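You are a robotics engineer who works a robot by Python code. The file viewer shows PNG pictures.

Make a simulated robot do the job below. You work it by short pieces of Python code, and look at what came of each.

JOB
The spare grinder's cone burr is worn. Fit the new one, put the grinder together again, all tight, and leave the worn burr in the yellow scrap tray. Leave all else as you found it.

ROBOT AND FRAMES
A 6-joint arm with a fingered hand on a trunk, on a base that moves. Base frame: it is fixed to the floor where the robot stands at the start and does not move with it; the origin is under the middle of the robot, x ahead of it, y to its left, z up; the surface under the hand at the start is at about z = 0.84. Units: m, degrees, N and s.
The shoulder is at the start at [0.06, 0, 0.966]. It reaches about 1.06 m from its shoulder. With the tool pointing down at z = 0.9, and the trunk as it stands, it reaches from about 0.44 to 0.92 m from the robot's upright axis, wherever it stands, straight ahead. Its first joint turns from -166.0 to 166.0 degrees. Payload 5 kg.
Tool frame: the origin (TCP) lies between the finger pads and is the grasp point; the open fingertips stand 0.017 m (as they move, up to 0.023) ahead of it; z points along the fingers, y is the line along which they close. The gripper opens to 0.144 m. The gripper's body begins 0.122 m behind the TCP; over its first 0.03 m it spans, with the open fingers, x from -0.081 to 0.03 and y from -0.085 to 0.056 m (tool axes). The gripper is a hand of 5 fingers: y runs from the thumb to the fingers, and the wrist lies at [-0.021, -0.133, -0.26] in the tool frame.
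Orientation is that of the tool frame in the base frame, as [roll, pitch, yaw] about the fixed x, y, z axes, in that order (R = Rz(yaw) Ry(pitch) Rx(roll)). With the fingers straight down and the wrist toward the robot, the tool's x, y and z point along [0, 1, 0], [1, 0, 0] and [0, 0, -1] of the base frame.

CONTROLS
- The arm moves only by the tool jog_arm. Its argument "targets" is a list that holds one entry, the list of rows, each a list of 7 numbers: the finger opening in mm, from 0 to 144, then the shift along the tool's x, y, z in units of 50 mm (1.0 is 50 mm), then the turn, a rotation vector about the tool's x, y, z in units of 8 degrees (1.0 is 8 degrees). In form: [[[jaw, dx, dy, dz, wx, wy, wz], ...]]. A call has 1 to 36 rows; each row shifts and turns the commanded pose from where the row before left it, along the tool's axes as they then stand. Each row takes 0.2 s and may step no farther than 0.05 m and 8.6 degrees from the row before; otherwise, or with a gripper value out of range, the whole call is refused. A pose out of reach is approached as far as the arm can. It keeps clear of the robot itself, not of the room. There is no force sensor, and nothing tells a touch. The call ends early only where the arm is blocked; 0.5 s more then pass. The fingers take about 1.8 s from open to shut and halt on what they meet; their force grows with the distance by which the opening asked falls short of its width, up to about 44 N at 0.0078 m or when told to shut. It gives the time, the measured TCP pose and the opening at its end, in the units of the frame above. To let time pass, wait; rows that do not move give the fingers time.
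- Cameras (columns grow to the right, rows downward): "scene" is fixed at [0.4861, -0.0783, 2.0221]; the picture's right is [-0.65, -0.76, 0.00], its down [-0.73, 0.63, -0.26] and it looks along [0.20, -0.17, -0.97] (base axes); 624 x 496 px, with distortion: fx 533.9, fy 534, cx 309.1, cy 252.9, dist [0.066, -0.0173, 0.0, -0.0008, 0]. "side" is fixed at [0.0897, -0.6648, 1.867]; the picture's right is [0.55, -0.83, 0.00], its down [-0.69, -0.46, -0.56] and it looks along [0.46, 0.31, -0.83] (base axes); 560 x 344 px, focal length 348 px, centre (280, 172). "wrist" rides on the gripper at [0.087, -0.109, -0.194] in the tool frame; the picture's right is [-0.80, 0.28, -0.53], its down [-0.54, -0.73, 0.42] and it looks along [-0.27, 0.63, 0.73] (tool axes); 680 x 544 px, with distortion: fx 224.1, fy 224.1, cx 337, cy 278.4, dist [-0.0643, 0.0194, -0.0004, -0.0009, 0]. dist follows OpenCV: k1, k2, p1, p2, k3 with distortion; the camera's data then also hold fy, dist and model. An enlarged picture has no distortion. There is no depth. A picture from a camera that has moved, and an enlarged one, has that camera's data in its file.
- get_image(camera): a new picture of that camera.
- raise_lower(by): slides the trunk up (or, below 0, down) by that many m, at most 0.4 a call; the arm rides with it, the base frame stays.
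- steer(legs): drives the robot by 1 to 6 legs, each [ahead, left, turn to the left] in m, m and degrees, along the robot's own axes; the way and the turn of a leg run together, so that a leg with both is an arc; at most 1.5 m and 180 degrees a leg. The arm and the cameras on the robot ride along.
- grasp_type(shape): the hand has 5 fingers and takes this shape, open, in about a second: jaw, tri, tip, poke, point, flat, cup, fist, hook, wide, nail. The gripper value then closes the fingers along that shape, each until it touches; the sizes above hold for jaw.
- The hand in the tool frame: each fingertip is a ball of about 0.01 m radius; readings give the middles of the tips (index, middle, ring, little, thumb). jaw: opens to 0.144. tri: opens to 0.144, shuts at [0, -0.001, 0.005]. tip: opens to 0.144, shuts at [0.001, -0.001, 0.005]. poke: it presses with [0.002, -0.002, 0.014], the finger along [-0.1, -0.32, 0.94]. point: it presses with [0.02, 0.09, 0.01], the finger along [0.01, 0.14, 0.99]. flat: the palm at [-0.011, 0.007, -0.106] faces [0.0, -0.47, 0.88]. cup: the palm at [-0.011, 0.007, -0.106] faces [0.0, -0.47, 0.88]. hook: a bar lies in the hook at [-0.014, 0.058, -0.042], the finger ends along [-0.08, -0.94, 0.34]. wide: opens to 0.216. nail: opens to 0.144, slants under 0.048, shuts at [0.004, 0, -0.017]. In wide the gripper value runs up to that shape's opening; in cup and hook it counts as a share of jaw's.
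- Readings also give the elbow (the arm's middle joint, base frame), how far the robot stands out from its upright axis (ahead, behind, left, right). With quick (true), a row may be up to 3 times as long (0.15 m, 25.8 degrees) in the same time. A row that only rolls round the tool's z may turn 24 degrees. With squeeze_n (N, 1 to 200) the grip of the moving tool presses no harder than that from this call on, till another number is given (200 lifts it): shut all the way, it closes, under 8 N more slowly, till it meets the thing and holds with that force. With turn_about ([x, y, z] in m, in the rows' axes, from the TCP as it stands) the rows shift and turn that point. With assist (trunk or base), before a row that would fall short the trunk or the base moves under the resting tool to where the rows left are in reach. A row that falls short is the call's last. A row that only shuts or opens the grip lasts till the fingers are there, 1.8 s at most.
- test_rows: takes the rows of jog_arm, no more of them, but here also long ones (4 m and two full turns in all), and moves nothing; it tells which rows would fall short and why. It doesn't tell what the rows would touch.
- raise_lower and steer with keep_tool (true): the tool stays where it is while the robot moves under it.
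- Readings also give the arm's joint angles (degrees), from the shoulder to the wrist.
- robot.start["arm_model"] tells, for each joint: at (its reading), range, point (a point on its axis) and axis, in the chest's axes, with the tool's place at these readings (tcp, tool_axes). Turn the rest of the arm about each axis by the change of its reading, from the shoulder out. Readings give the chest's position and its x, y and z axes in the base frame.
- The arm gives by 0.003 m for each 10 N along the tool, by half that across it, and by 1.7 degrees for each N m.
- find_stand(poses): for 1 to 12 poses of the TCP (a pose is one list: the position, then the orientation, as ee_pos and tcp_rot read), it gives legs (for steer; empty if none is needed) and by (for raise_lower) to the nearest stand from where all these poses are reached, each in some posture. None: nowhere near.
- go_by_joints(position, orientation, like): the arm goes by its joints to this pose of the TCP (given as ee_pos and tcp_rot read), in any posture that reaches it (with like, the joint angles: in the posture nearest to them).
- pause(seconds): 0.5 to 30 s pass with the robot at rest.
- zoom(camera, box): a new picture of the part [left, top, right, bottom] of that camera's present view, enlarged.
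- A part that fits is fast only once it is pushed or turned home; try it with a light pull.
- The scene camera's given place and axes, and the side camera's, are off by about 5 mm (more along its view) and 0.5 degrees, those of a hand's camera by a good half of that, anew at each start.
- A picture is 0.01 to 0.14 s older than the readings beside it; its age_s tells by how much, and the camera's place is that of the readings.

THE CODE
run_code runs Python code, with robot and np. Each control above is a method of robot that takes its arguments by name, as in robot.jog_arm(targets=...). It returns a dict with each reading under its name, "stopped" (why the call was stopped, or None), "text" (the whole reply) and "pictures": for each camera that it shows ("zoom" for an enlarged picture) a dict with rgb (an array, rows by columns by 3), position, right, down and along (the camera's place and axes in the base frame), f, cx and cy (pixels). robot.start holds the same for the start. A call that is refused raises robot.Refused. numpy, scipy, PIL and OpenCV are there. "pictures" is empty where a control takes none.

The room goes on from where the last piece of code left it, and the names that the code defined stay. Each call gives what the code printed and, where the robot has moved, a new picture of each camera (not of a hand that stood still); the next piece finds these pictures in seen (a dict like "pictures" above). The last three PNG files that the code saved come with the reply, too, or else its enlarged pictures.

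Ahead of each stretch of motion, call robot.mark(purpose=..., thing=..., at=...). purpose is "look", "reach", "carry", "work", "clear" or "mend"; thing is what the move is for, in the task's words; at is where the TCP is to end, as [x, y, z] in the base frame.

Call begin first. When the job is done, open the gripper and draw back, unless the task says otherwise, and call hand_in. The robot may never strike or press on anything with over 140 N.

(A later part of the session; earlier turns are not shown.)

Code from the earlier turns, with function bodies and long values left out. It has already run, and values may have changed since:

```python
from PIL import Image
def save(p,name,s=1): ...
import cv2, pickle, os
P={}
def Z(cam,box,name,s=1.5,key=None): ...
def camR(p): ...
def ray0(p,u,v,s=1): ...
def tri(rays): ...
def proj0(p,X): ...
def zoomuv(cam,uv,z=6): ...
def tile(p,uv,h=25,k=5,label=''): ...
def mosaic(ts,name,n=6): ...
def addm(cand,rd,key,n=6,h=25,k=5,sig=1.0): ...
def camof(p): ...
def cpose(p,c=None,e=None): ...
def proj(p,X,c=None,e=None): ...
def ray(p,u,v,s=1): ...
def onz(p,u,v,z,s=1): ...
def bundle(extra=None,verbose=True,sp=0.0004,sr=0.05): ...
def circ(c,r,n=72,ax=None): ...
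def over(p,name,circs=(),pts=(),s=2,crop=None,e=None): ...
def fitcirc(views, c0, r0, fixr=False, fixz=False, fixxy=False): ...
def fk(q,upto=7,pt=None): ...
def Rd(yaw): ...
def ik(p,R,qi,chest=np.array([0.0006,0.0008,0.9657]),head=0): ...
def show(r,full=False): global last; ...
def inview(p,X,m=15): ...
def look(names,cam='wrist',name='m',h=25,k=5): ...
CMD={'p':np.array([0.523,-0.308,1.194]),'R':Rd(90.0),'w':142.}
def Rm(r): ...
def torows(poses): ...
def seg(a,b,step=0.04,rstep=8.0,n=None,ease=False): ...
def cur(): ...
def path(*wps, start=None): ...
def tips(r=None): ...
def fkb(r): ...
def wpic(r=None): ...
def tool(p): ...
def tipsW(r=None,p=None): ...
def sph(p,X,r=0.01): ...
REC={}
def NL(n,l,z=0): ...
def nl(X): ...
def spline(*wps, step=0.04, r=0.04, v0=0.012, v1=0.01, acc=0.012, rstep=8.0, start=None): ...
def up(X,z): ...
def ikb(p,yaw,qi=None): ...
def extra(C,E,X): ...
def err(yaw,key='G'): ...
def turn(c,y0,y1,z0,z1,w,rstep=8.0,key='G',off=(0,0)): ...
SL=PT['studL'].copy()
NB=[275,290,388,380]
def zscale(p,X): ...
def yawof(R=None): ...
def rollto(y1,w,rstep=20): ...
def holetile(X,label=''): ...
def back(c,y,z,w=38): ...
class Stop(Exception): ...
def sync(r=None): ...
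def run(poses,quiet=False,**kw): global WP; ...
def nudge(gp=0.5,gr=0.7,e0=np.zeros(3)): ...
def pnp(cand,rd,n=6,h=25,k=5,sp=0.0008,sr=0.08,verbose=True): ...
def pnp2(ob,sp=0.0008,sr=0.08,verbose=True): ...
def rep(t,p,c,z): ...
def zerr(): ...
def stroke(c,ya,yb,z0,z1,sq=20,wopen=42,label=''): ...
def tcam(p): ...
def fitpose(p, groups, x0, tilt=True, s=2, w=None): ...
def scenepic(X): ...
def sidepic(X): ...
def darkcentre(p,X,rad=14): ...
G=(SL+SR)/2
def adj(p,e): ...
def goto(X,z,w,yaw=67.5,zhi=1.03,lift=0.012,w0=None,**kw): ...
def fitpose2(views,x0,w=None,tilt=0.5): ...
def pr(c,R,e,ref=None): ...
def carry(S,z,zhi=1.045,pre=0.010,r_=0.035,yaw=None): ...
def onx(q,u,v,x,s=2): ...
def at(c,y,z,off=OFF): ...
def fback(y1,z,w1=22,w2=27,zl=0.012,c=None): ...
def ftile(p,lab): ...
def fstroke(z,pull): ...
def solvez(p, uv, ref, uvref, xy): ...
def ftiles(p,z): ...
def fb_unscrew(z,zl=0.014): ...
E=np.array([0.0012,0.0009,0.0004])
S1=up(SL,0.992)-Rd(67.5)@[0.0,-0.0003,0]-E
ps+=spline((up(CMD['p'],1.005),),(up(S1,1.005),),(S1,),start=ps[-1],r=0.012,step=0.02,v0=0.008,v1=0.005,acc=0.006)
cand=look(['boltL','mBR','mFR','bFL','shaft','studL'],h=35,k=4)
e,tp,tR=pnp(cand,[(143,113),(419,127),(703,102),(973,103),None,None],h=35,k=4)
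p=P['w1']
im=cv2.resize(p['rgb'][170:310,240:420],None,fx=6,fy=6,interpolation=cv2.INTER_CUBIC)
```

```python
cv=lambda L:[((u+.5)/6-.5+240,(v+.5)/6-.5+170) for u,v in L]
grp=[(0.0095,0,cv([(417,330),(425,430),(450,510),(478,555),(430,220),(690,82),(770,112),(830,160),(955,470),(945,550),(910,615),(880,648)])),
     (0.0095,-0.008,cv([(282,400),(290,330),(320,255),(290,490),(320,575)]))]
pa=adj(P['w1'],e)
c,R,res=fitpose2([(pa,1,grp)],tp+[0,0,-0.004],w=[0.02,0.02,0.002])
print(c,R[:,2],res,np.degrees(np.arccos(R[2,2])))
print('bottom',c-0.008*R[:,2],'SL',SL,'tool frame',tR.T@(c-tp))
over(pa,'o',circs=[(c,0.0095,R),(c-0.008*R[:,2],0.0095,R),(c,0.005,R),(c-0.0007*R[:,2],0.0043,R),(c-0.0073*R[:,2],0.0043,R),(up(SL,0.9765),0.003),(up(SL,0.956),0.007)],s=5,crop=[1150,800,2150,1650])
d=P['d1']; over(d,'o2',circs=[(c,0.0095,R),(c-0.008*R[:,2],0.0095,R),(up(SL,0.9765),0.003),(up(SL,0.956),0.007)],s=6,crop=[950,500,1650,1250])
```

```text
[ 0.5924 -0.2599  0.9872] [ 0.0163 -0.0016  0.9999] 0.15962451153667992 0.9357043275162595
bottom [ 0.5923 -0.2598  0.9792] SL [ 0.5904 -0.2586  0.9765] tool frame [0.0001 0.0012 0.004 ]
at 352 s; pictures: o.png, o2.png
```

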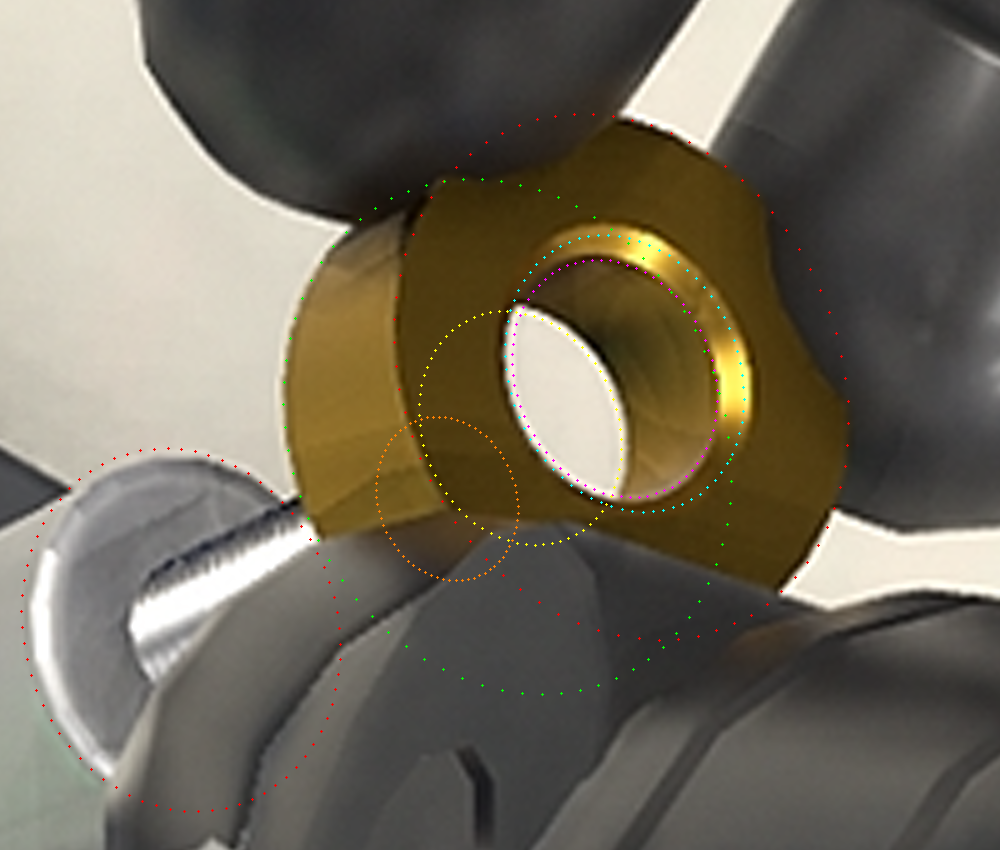

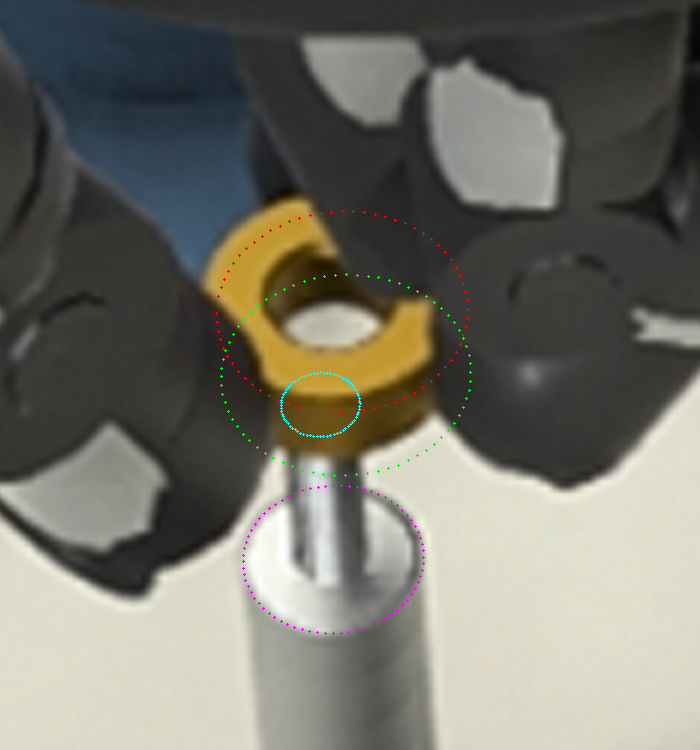

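```python
def tri2(obs):
    A=np.zeros((3,3));b=np.zeros(3)
    for p,uv in obs:
        a,d=ray(p,uv[0],uv[1],1); d=d/np.linalg.norm(d); M=np.eye(3)-np.outer(d,d); w=1/np.linalg.norm(a-G[:3] if len(G)==3 else a-up(G,0.95)); A+=M*w*w; b+=M@a*w*w
    X=np.linalg.solve(A,b); return X,[np.round(proj(p,X)-uv,2) for p,uv in obs]
X,res=tri2([(pa,proj(pa,c)),(d,np.array([(326+950+.5)/6-.5,(296+500+.5)/6-.5]))])
print(X,res,tR.T@(X-tp))
```

```text
[ 0.5919 -0.2588  0.9889] [array([ 0.01, -0.03]), array([-0.13,  0.15])] [0.0009 0.0003 0.0024]
at 352 s; pictures: none, as the robot has not moved
```

```python
REC['spacer']['intool']=tR.T@(X-tp)
p0=CMD['p']+[-0.0016,0.0003,-0.002]
run(path(dict(p=p0,n=1),dict(p=p0+[0,0,-0.010],step=0.0035),dict(p=p0+[0,0,-0.0215],step=0.005)))
p=Z('wrist',NB,'w1',s=1.5); Z('side',[235,140,305,190],'d1',s=1.5)
```

```text
t 354.2 pos [0.5893, -0.2588, 0.9688] rot [-179.9, -0.1, 67.4] w 0.0105 stop None
   ee err [1.4 0.5 0.7] cam err [ 2.4  0.3 -1.2] deg [-0.02  0.03  0.27] q [41.1, -8.0, 0.0, 116.4, 6.9, 43.6, -40.8] chest [0.1036, 0.0287, 0.9663]
tips [[11.8, 13.0, 5.2], [-11.4, 13.5, 5.3], [0.2, -17.4, 3.5]]
at 354 s; pictures: scene, wrist, side, w1.png, d1.png
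```

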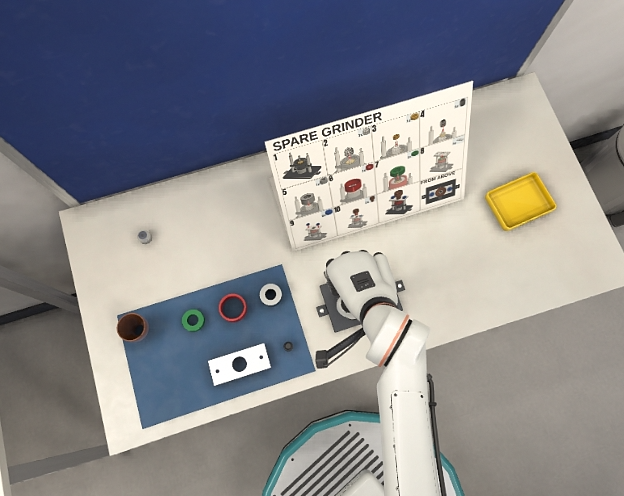

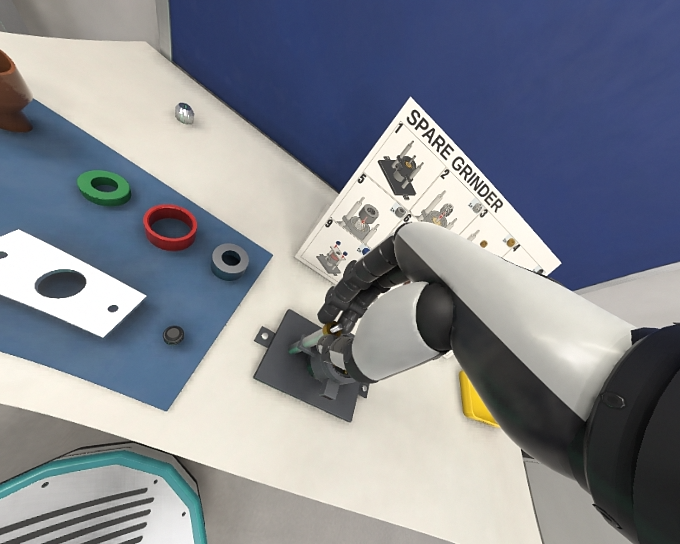

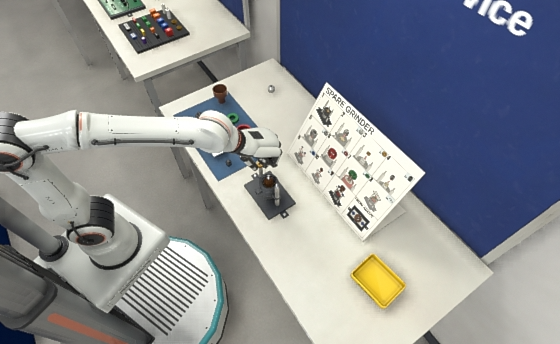

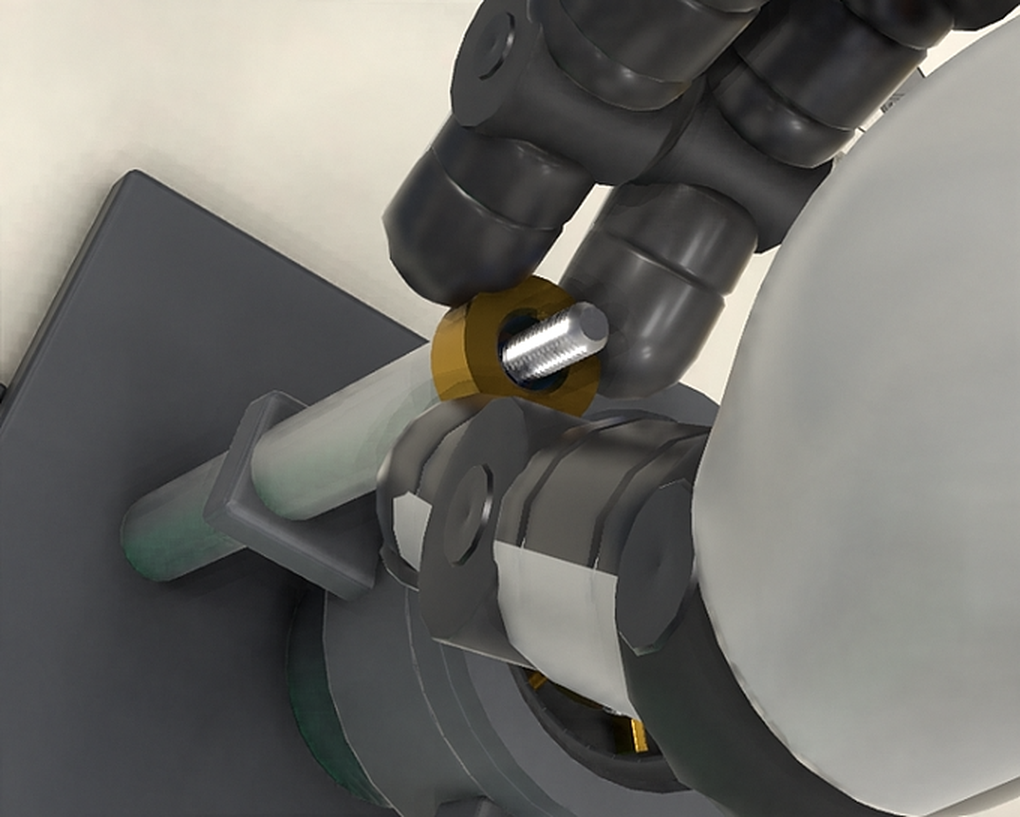

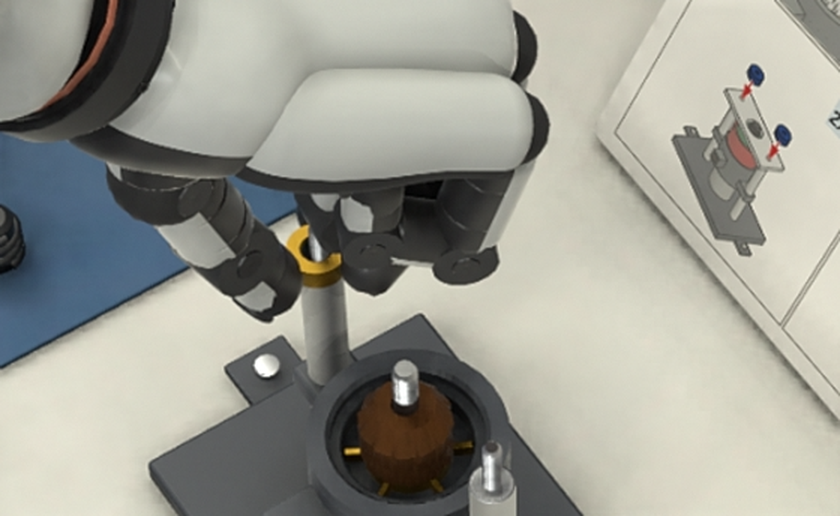

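```python
T=tipsW(); print(T)
d=Z('side',[245,150,285,180],None,key='d2'); w=P['w1']
def sphc(p,X,r):
    o=cpose(p)[0]; a=(X-o)/np.linalg.norm(X-o); u=np.cross(a,[0,0,1.]); u/=np.linalg.norm(u); return (X,r,np.stack([u,np.cross(a,u),a],1))
over(d,'o',circs=[sphc(d,x,0.01) for x in T],pts=[x-[0,0,0.014] for x in T],s=2.5)
over(w,'o2',circs=[sphc(w,x,0.01) for x in T],pts=[x-[0,0,0.014] for x in T],s=2)
```

```text
[[ 0.6069 -0.2531  0.9617]
 [ 0.5984 -0.2747  0.9616]
 [ 0.5744 -0.2521  0.9634]]
at 354 s; pictures: o.png, o2.png
```

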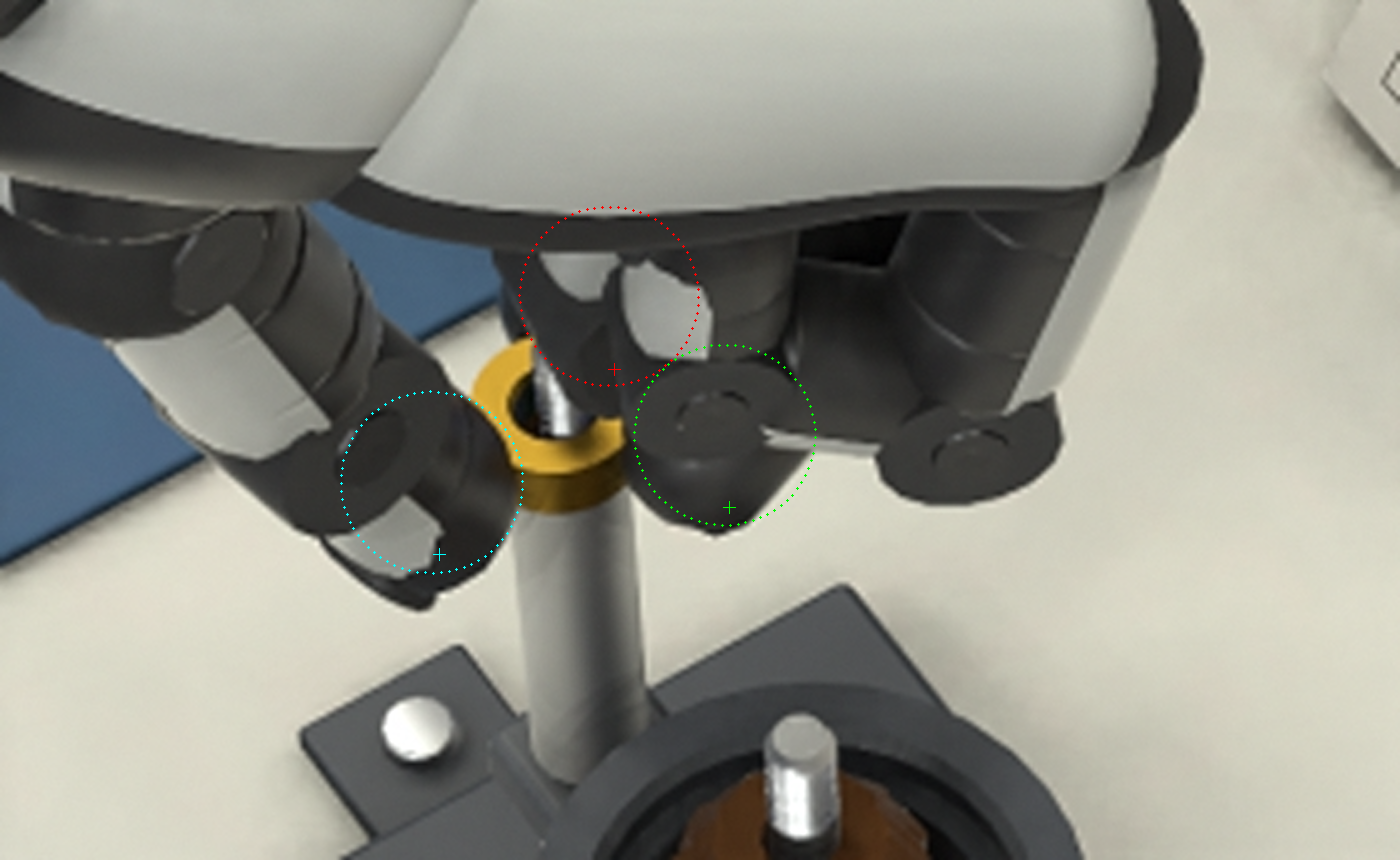

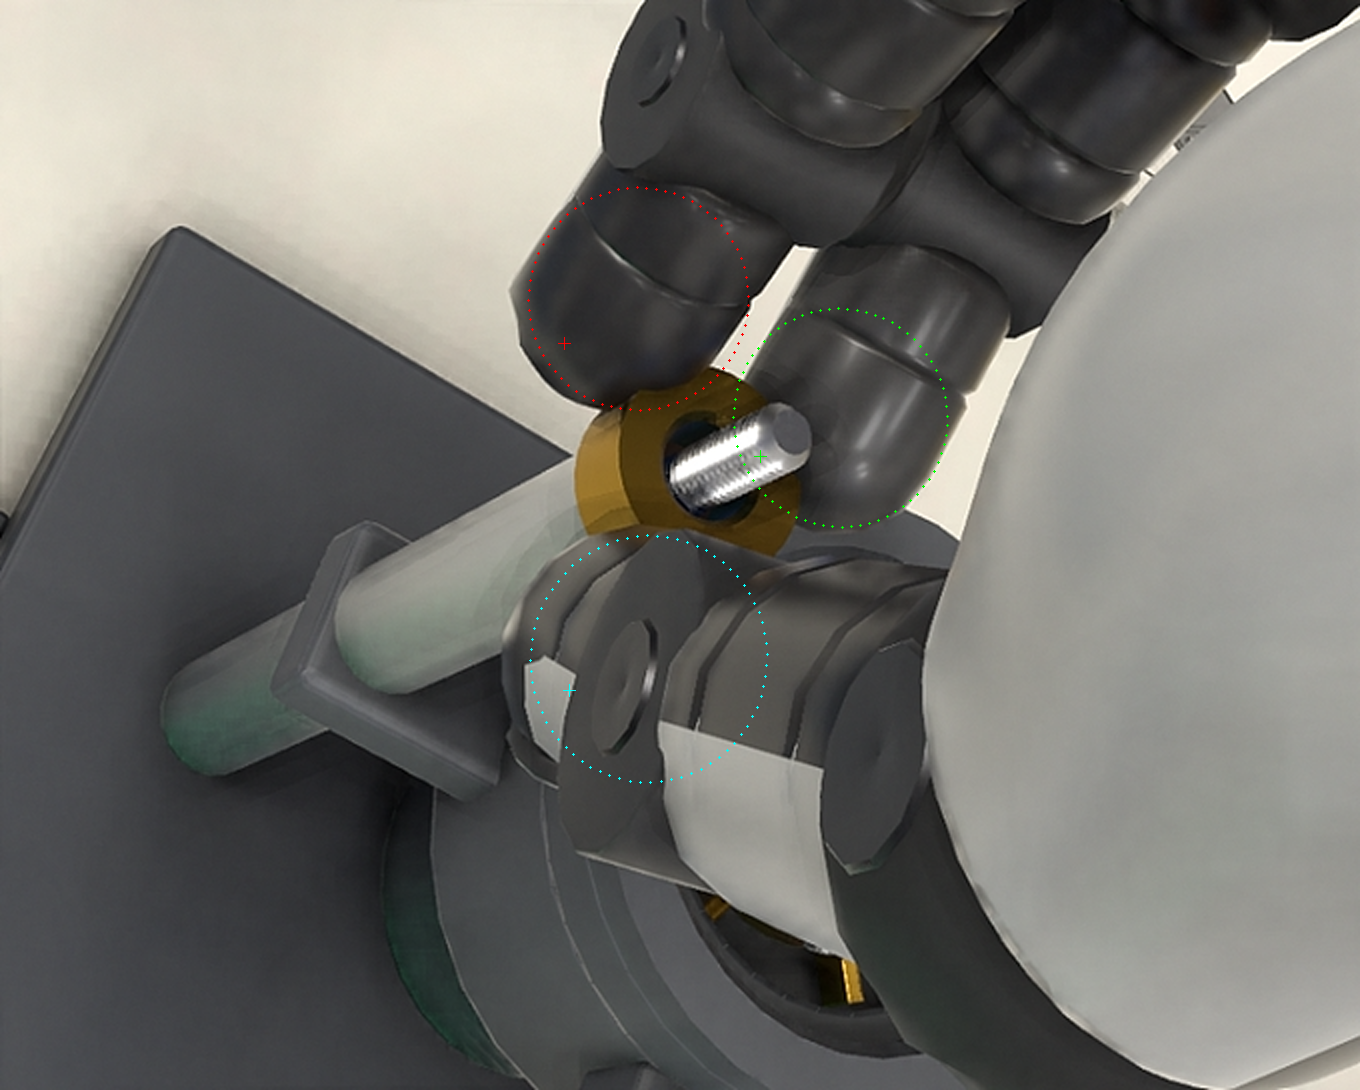

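```python
REC['spacer']['put']=cur()
robot.mark(purpose='reach',thing='worn cone burr',at=[0.5728,-0.3034,0.942])
E=np.array([0.0016,0.0007,-0.0002])
T=np.array([0.5724,-0.3032,0.9445])-E
ps=path(dict(w=36,n=1))
ps+=spline((up(CMD['p'],0.974),),(up(T,0.974),),(T,),start=ps[-1],r=0.012,step=0.02,v0=0.008,v1=0.004,acc=0.006)
run(ps)
p=Z('wrist',NB,'w1',s=1.5); Z('side',[235,150,305,200],'d1',s=1.5)
cand=look(['studL','boltL','mBR','mFR','bFL','shaft'],h=35,k=4)
```

```text
t 357.0 pos [0.5733, -0.3015, 0.9456] rot [-179.9, -0.1, 67.4] w 0.0362 stop None
   ee err [2.5 2.4 0.9] cam err [3.3 1.7 1.9] deg [ 0.09 -0.02  0.39] q [47.3, -4.0, 0.0, 115.5, 13.8, 42.7, -51.5] chest [0.1037, 0.0286, 0.9663]
tips [[13.0, 27.2, 4.9], [-12.4, 28.1, 4.9], [-0.8, -29.6, 4.0]]
at 357 s; pictures: scene, wrist, side, w1.png, d1.png, m.png
```

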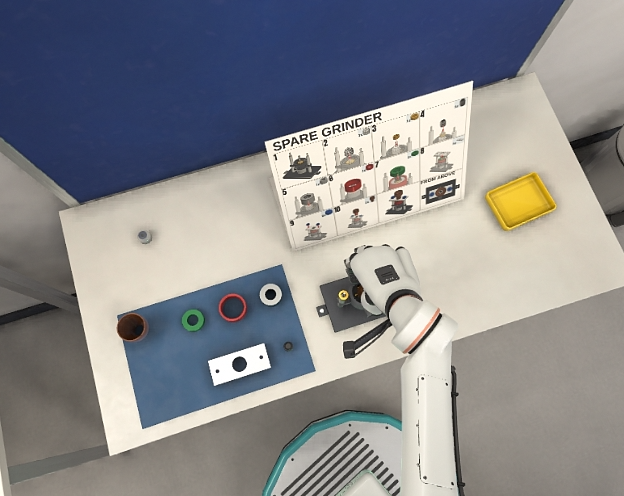

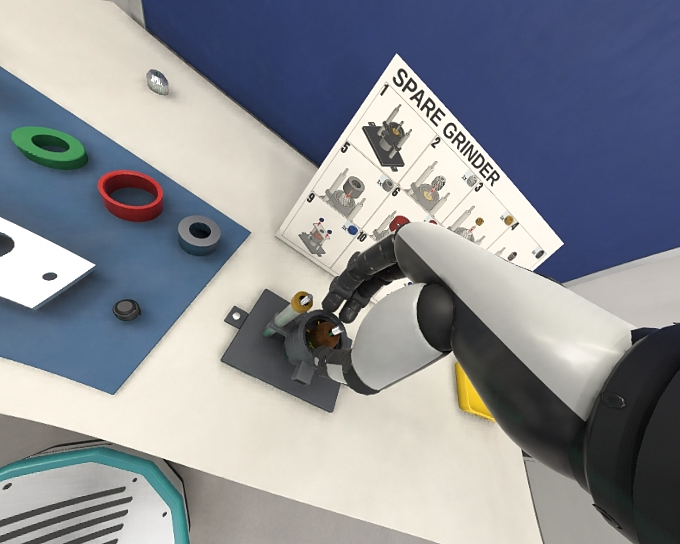

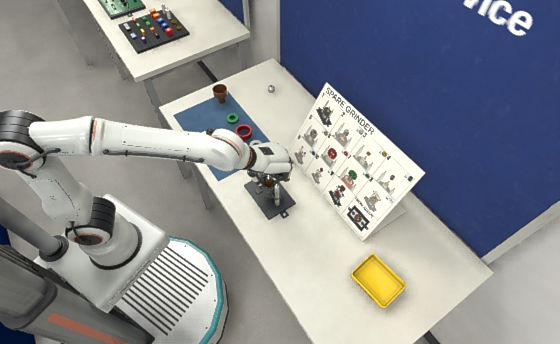

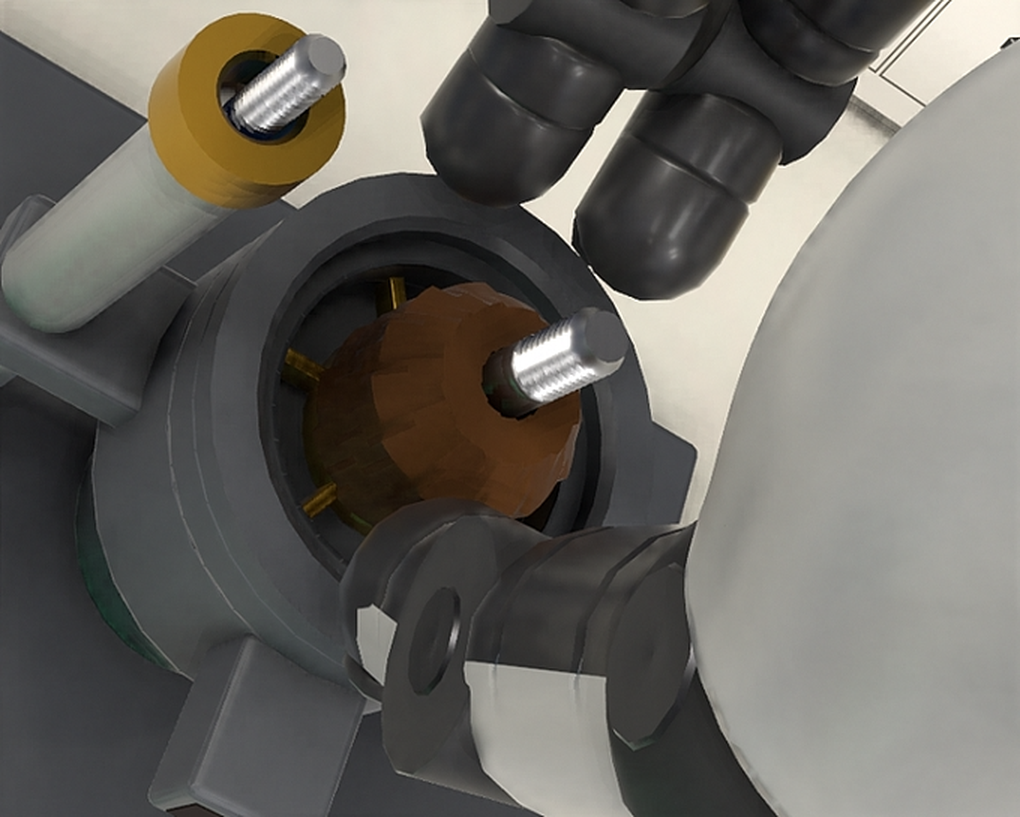

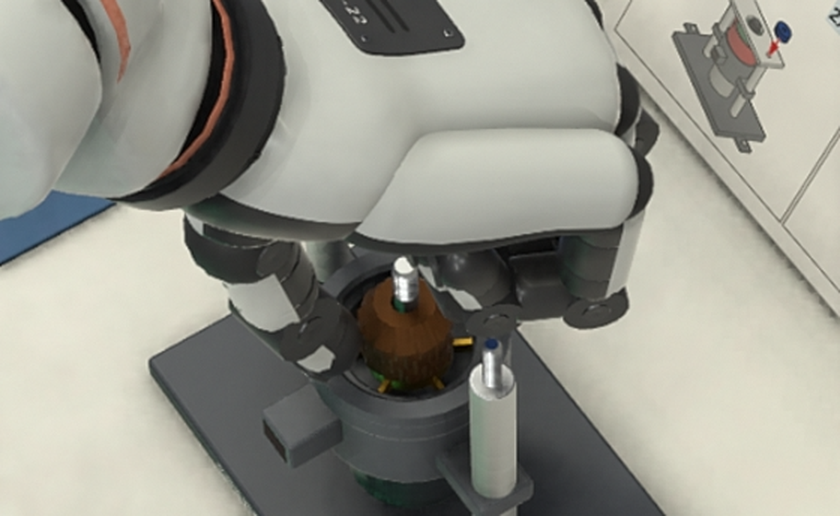

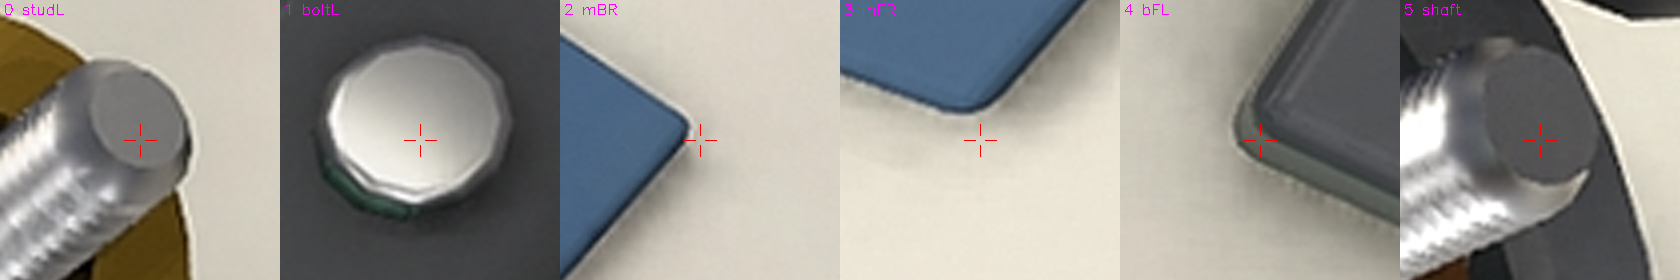

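```python
e,tp,tR=pnp(cand,[(137,118),(420,119),(690,128),(972,116),(1252,125),(1540,117)],h=35,k=4)
T=np.array([0.5727,-0.3033,0.9411]); d=T-tp; print(d*1000)
run(path(dict(p=CMD['p']+d,step=0.003),dict(w=0,n=1)),squeeze_n=9)
p=Z('wrist',NB,'w1',s=1.5); Z('side',[235,150,305,200],'d1',s=1.5)
cand=look(['studL','boltL','mBR','mFR','bFL','shaft'],h=35,k=4)
```

```text
pnp res 2.03 e [-0.74 -0.18 -0.42] [-0.04  0.01 -0.01] tool [ 0.5733 -0.3025  0.9463] err [2.49 1.35 1.59] [ 0.05 -0.01  0.38]
[-0.5859 -0.7517 -5.1924]
t 359.1 pos [0.5715, -0.3045, 0.9418] rot [-179.9, -0.1, 67.4] w 0.0211 stop None
   ee err [1.3 0.2 2.3] cam err [1.3 0.8 1. ] deg [-0.06  0.05  0.3 ] q [47.5, -3.8, 0.0, 116.1, 14.6, 41.9, -52.2] chest [0.1035, 0.0287, 0.9663]
tips [[13.0, 19.6, 4.9], [-12.9, 18.7, 4.6], [-0.3, -21.6, 4.3]]
at 359 s; pictures: scene, wrist, side, w1.png, d1.png, m.png
```

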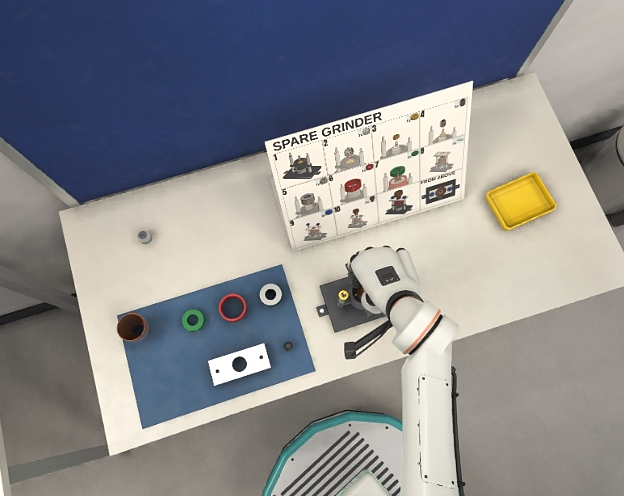

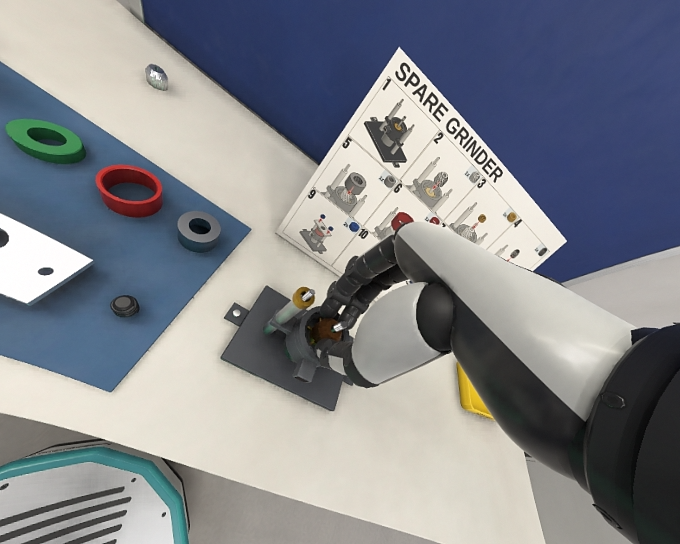

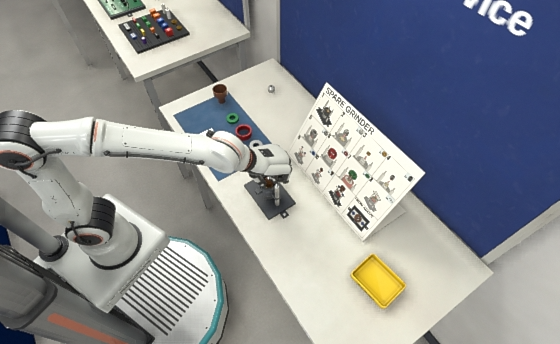

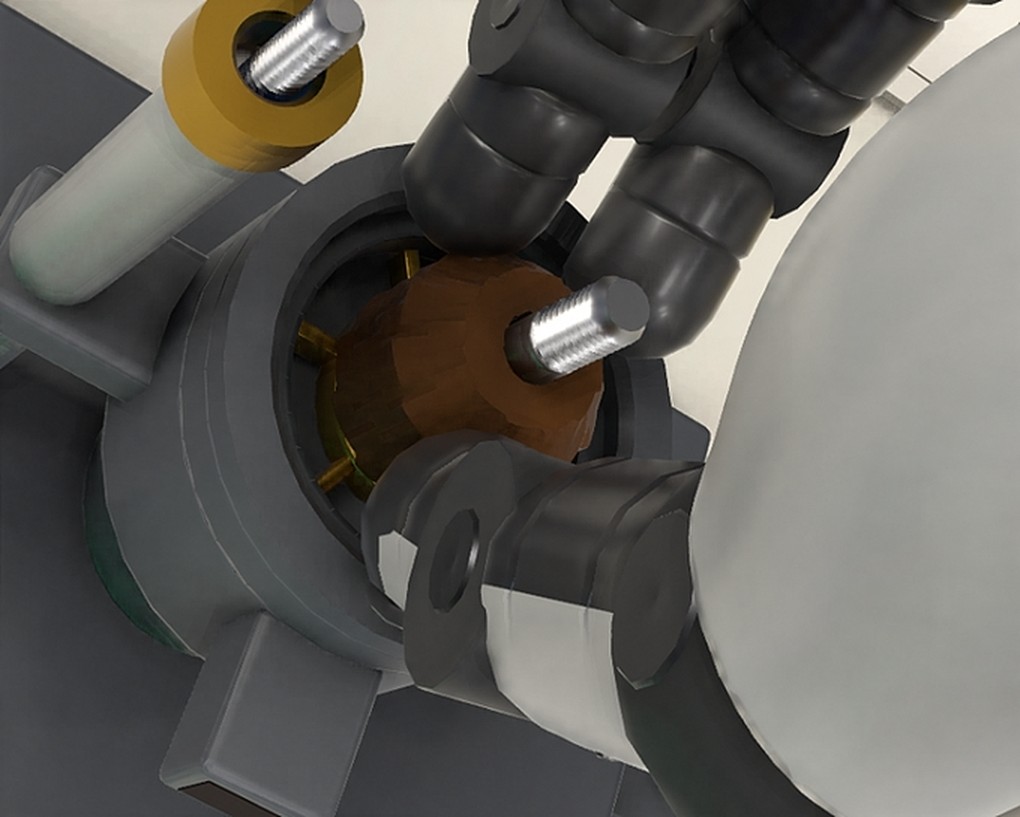

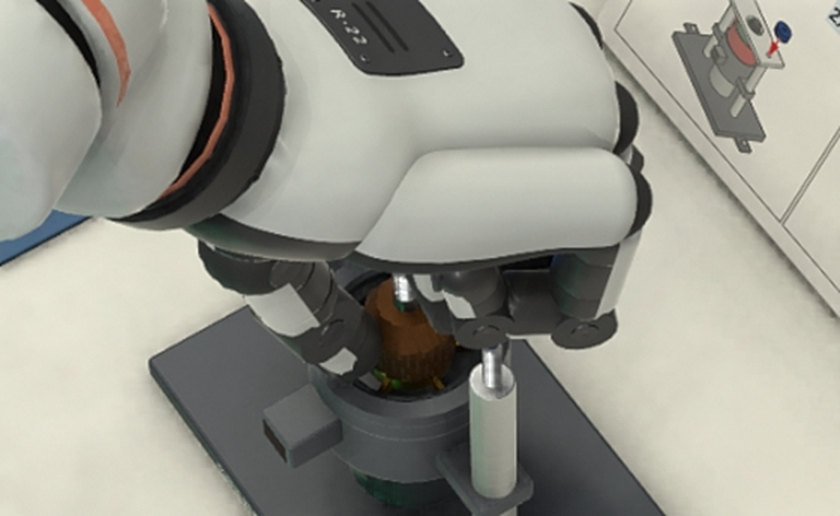

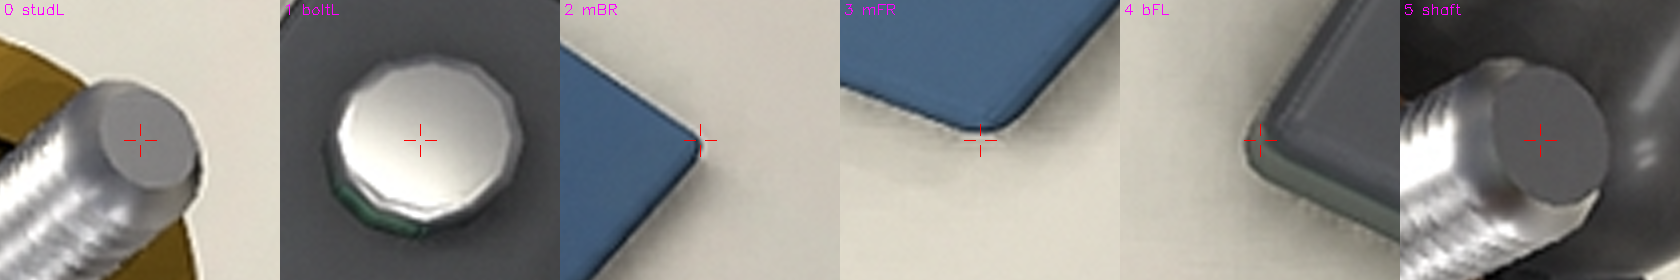

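```python
e,tp,tR=pnp(cand,[(146,138),(430,135),(702,146),(984,136),(1262,141),(1550,136)],h=35,k=4)
REC['worn']={'grip':cur(),'tool':(tp,tR),'pic':adj(P['w1'],e)}
robot.mark(purpose='carry',thing='worn cone burr',at=[0.5727,-0.3033,0.957])
run(path(dict(p=CMD['p']+[0,0,0.006],step=0.002),dict(p=CMD['p']+[0,0,0.016],step=0.0035)))
p=Z('wrist',NB,'w1',s=1.5); Z('side',[235,150,305,200],'d1',s=1.5)
```

```text
pnp res 1.83 e [-0.23  0.15 -0.25] [-0.   -0.04  0.03] tool [ 0.5714 -0.3037  0.9403] err [1.2  1.   0.76] [-0.06  0.01  0.33]
t 360.8 pos [0.5708, -0.3038, 0.9556] rot [-180.0, -0.1, 67.4] w 0.0122 stop None
   ee err [0.6 0.9 0.1] cam err [1.1 1.8 0.3] deg [-0.07  0.04  0.36] q [47.4, -4.5, 0.0, 114.7, 12.6, 44.2, -51.1] chest [0.1035, 0.0286, 0.9662]
tips [[11.5, 13.6, 6.2], [-12.4, 13.9, 4.4], [0.9, -13.4, 3.0]]
at 361 s; pictures: scene, wrist, side, w1.png, d1.png
```

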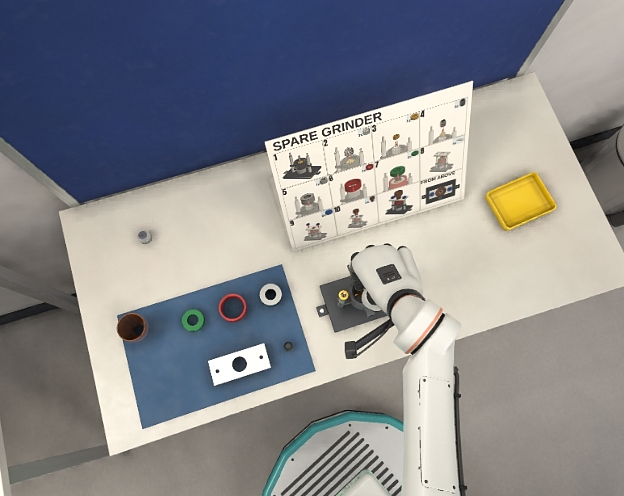

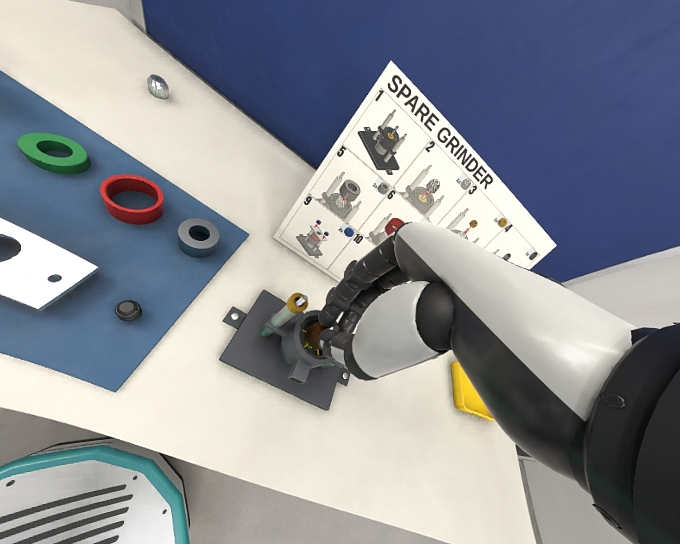

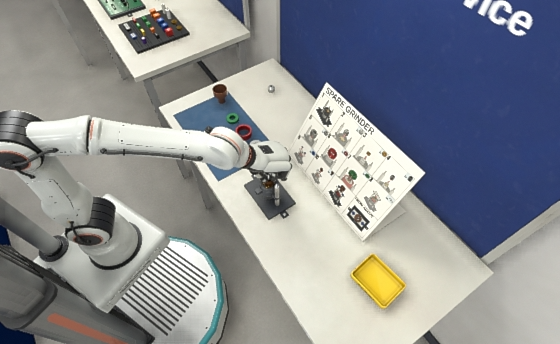

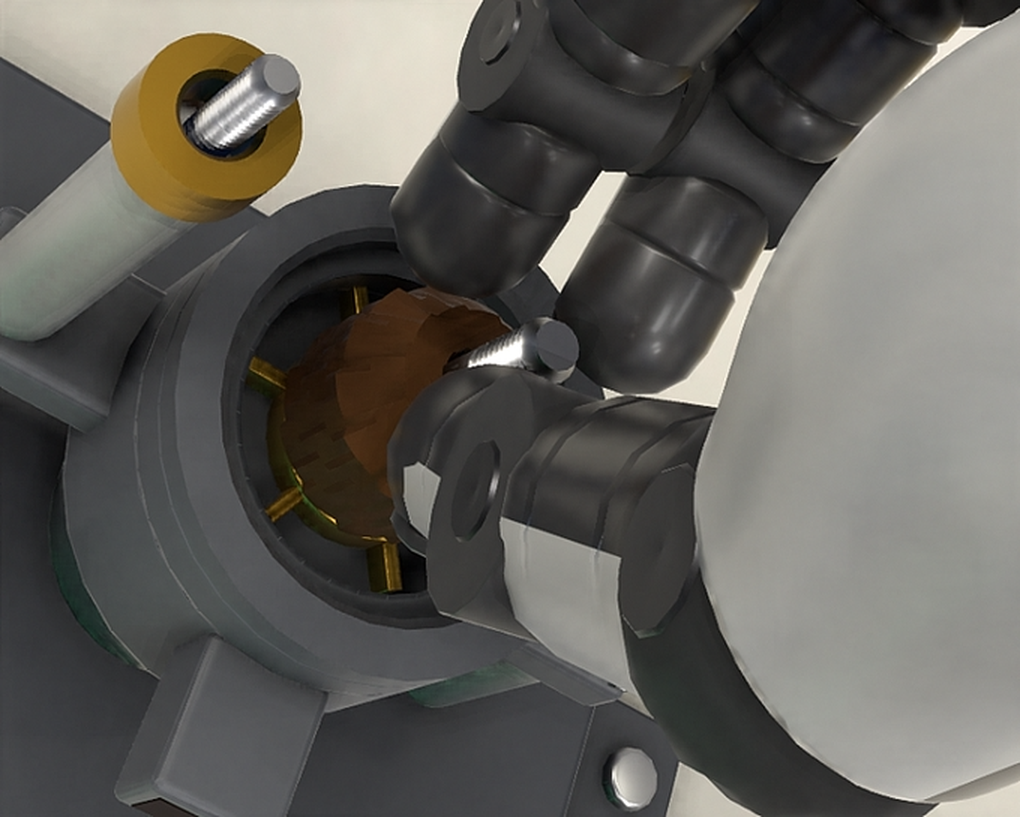

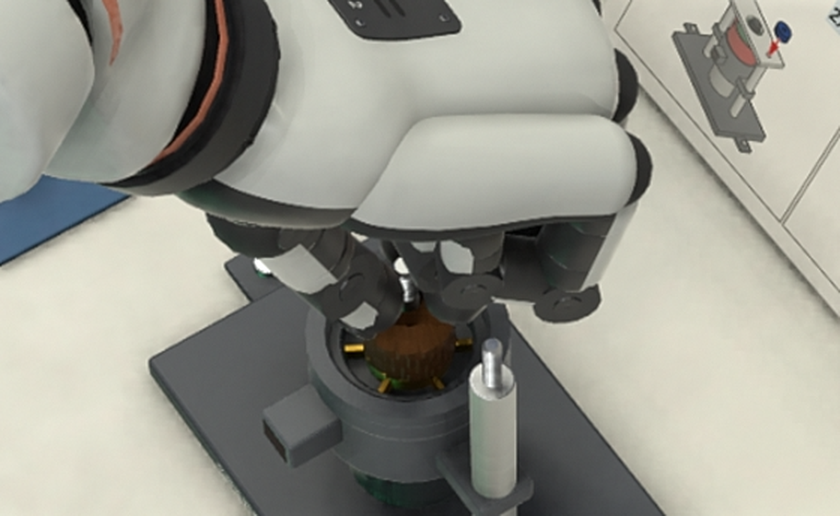

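```python
e,tp,tR=None,*tool(WP)
T=tipsW(); print(T, tp)
d=Z('side',[255,168,285,192],None,key='d2'); w=Z('wrist',[290,300,370,372],None,key='w2')
print(d['rgb'].shape,w['rgb'].shape)
def gam(im,g=0.6): return (255*(im/255.)**g).astype('uint8')
Image.fromarray(gam(over(d,None,circs=[sph(d,x) for x in T]+[(up(G,0.921),0.0258),(up(G,0.9295),0.015)],s=2.5))).save('o.png')
Image.fromarray(gam(over(w,None,circs=[sph(w,x) for x in T]+[(up(G,0.921),0.0258),(up(G,0.9295),0.015),(up(G,0.914),0.015)],s=2))).save('o2.png')
```

```text
[[ 0.5883 -0.2975  0.9496]
 [ 0.5794 -0.3197  0.9514]
 [ 0.5593 -0.2969  0.9528]] [ 0.5713 -0.3029  0.9558]
(344, 560, 3) (545, 680, 3)
at 362 s; pictures: o.png, o2.png
```

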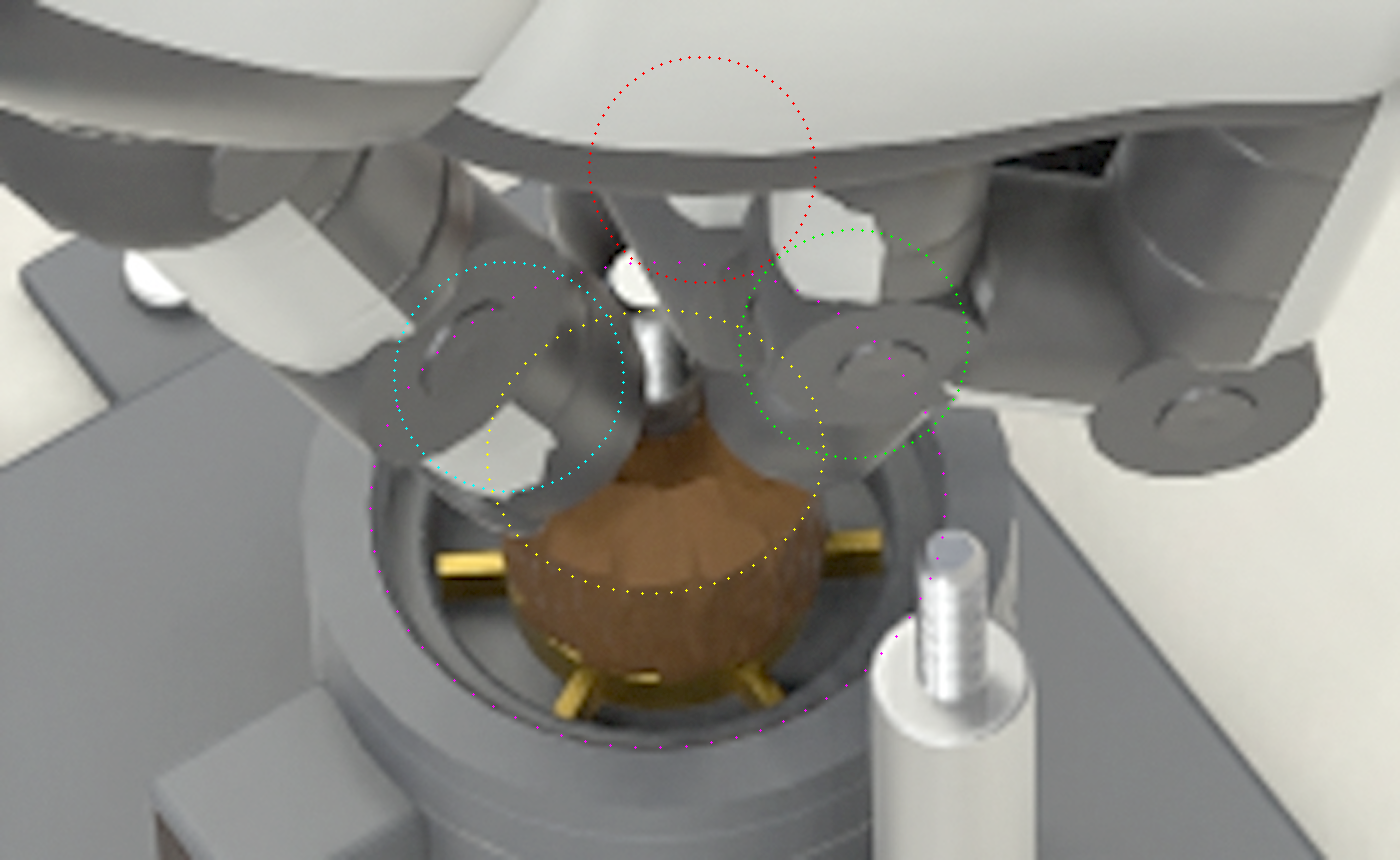

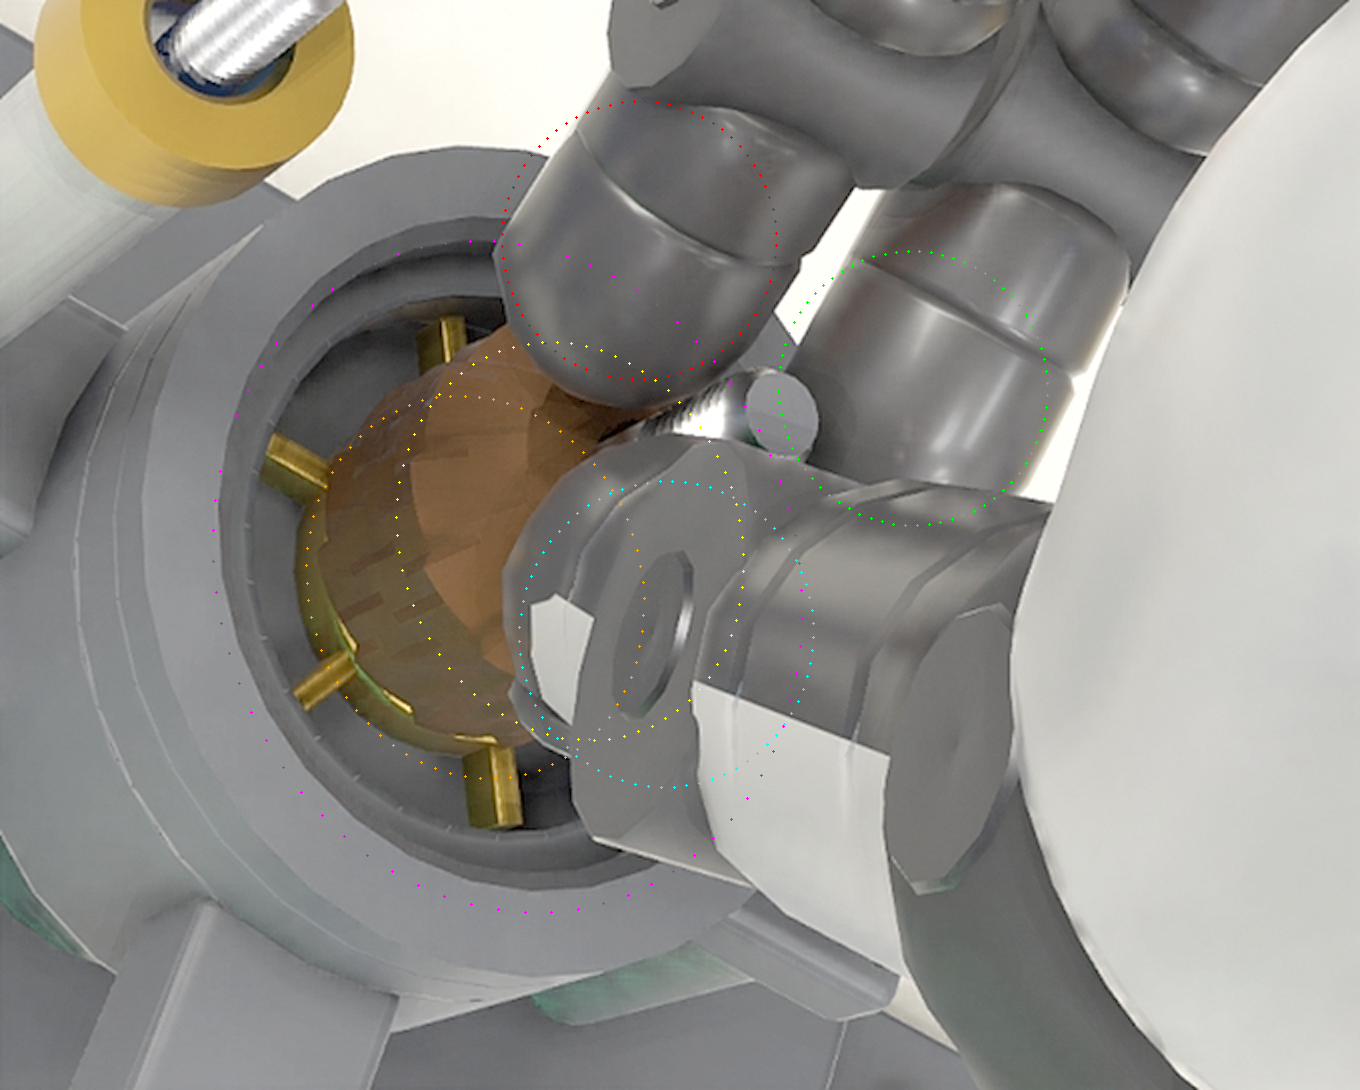

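```python
robot.mark(purpose='mend',thing='worn cone burr',at=[0.5719,-0.303,0.99])
run(path(dict(w=26,n=1),dict(p=up(CMD['p'],0.992),step=0.014)),quiet=True)
r=show(robot.grasp_type(shape='nail')); CMD['w']=144; print(r['fingertips'],r['grip_width'])
run(path(dict(w=40,n=1)))
print(last['fingertips'])
d=Z('side',[240,140,300,188],None,key='d2'); w=Z('wrist',NB,None,key='w2')
tp,tR=tool(w); T=np.array(last['fingertips'])@tR.T+tp
Image.fromarray(gam(over(d,None,circs=[sph(d,x) for x in T],s=2.5))).save('o.png')
Image.fromarray(gam(over(w,None,circs=[sph(w,x) for x in T],s=2))).save('o2.png')
```

```text
t 363.7 pos [0.5724, -0.3046, 0.9941] rot [-180.0, -0.1, 67.4] w 0.0264 stop None
   ee err [2.2 0.1 2.1] cam err [ 2.4 -0.1  0.1] deg [-0.12 -0.04  0.26] q [47.4, -5.6, 0.0, 110.5, 8.7, 49.8, -49.7] chest [0.1036, 0.0286, 0.9663]
t 364.6 pos [0.5721, -0.3043, 0.9923] rot [-180.0, -0.1, 67.4] w 0.1376 stop None
[[0.0011, 0.0816, 0.0044], [-0.0123, -0.0061, -0.0651], [-0.035, -0.0102, -0.0787], [-0.0506, -0.0119, -0.0882], [-0.0004, -0.082, 0.0031]] 0.1376
t 366.5 pos [0.5721, -0.3044, 0.9922] rot [-180.0, -0.1, 67.4] w 0.0417 stop None
   ee err [1.9 0.3 0.2] cam err [ 2.5 -0.1 -0.6] deg [-0.05 -0.01  0.28] q [47.4, -5.5, 0.0, 110.5, 8.7, 49.8, -49.7] chest [0.1036, 0.0286, 0.9663]
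tips [[1.9, 31.2, -16.1], [-11.8, -5.4, -67.1], [2.3, -32.7, -17.7]]
[[0.0019, 0.0312, -0.0161], [-0.0118, -0.0054, -0.0671], [-0.035, -0.0102, -0.0787], [-0.0506, -0.0119, -0.0882], [0.0023, -0.0327, -0.0177]]
at 367 s; pictures: scene, wrist, side, o.png, o2.png
```

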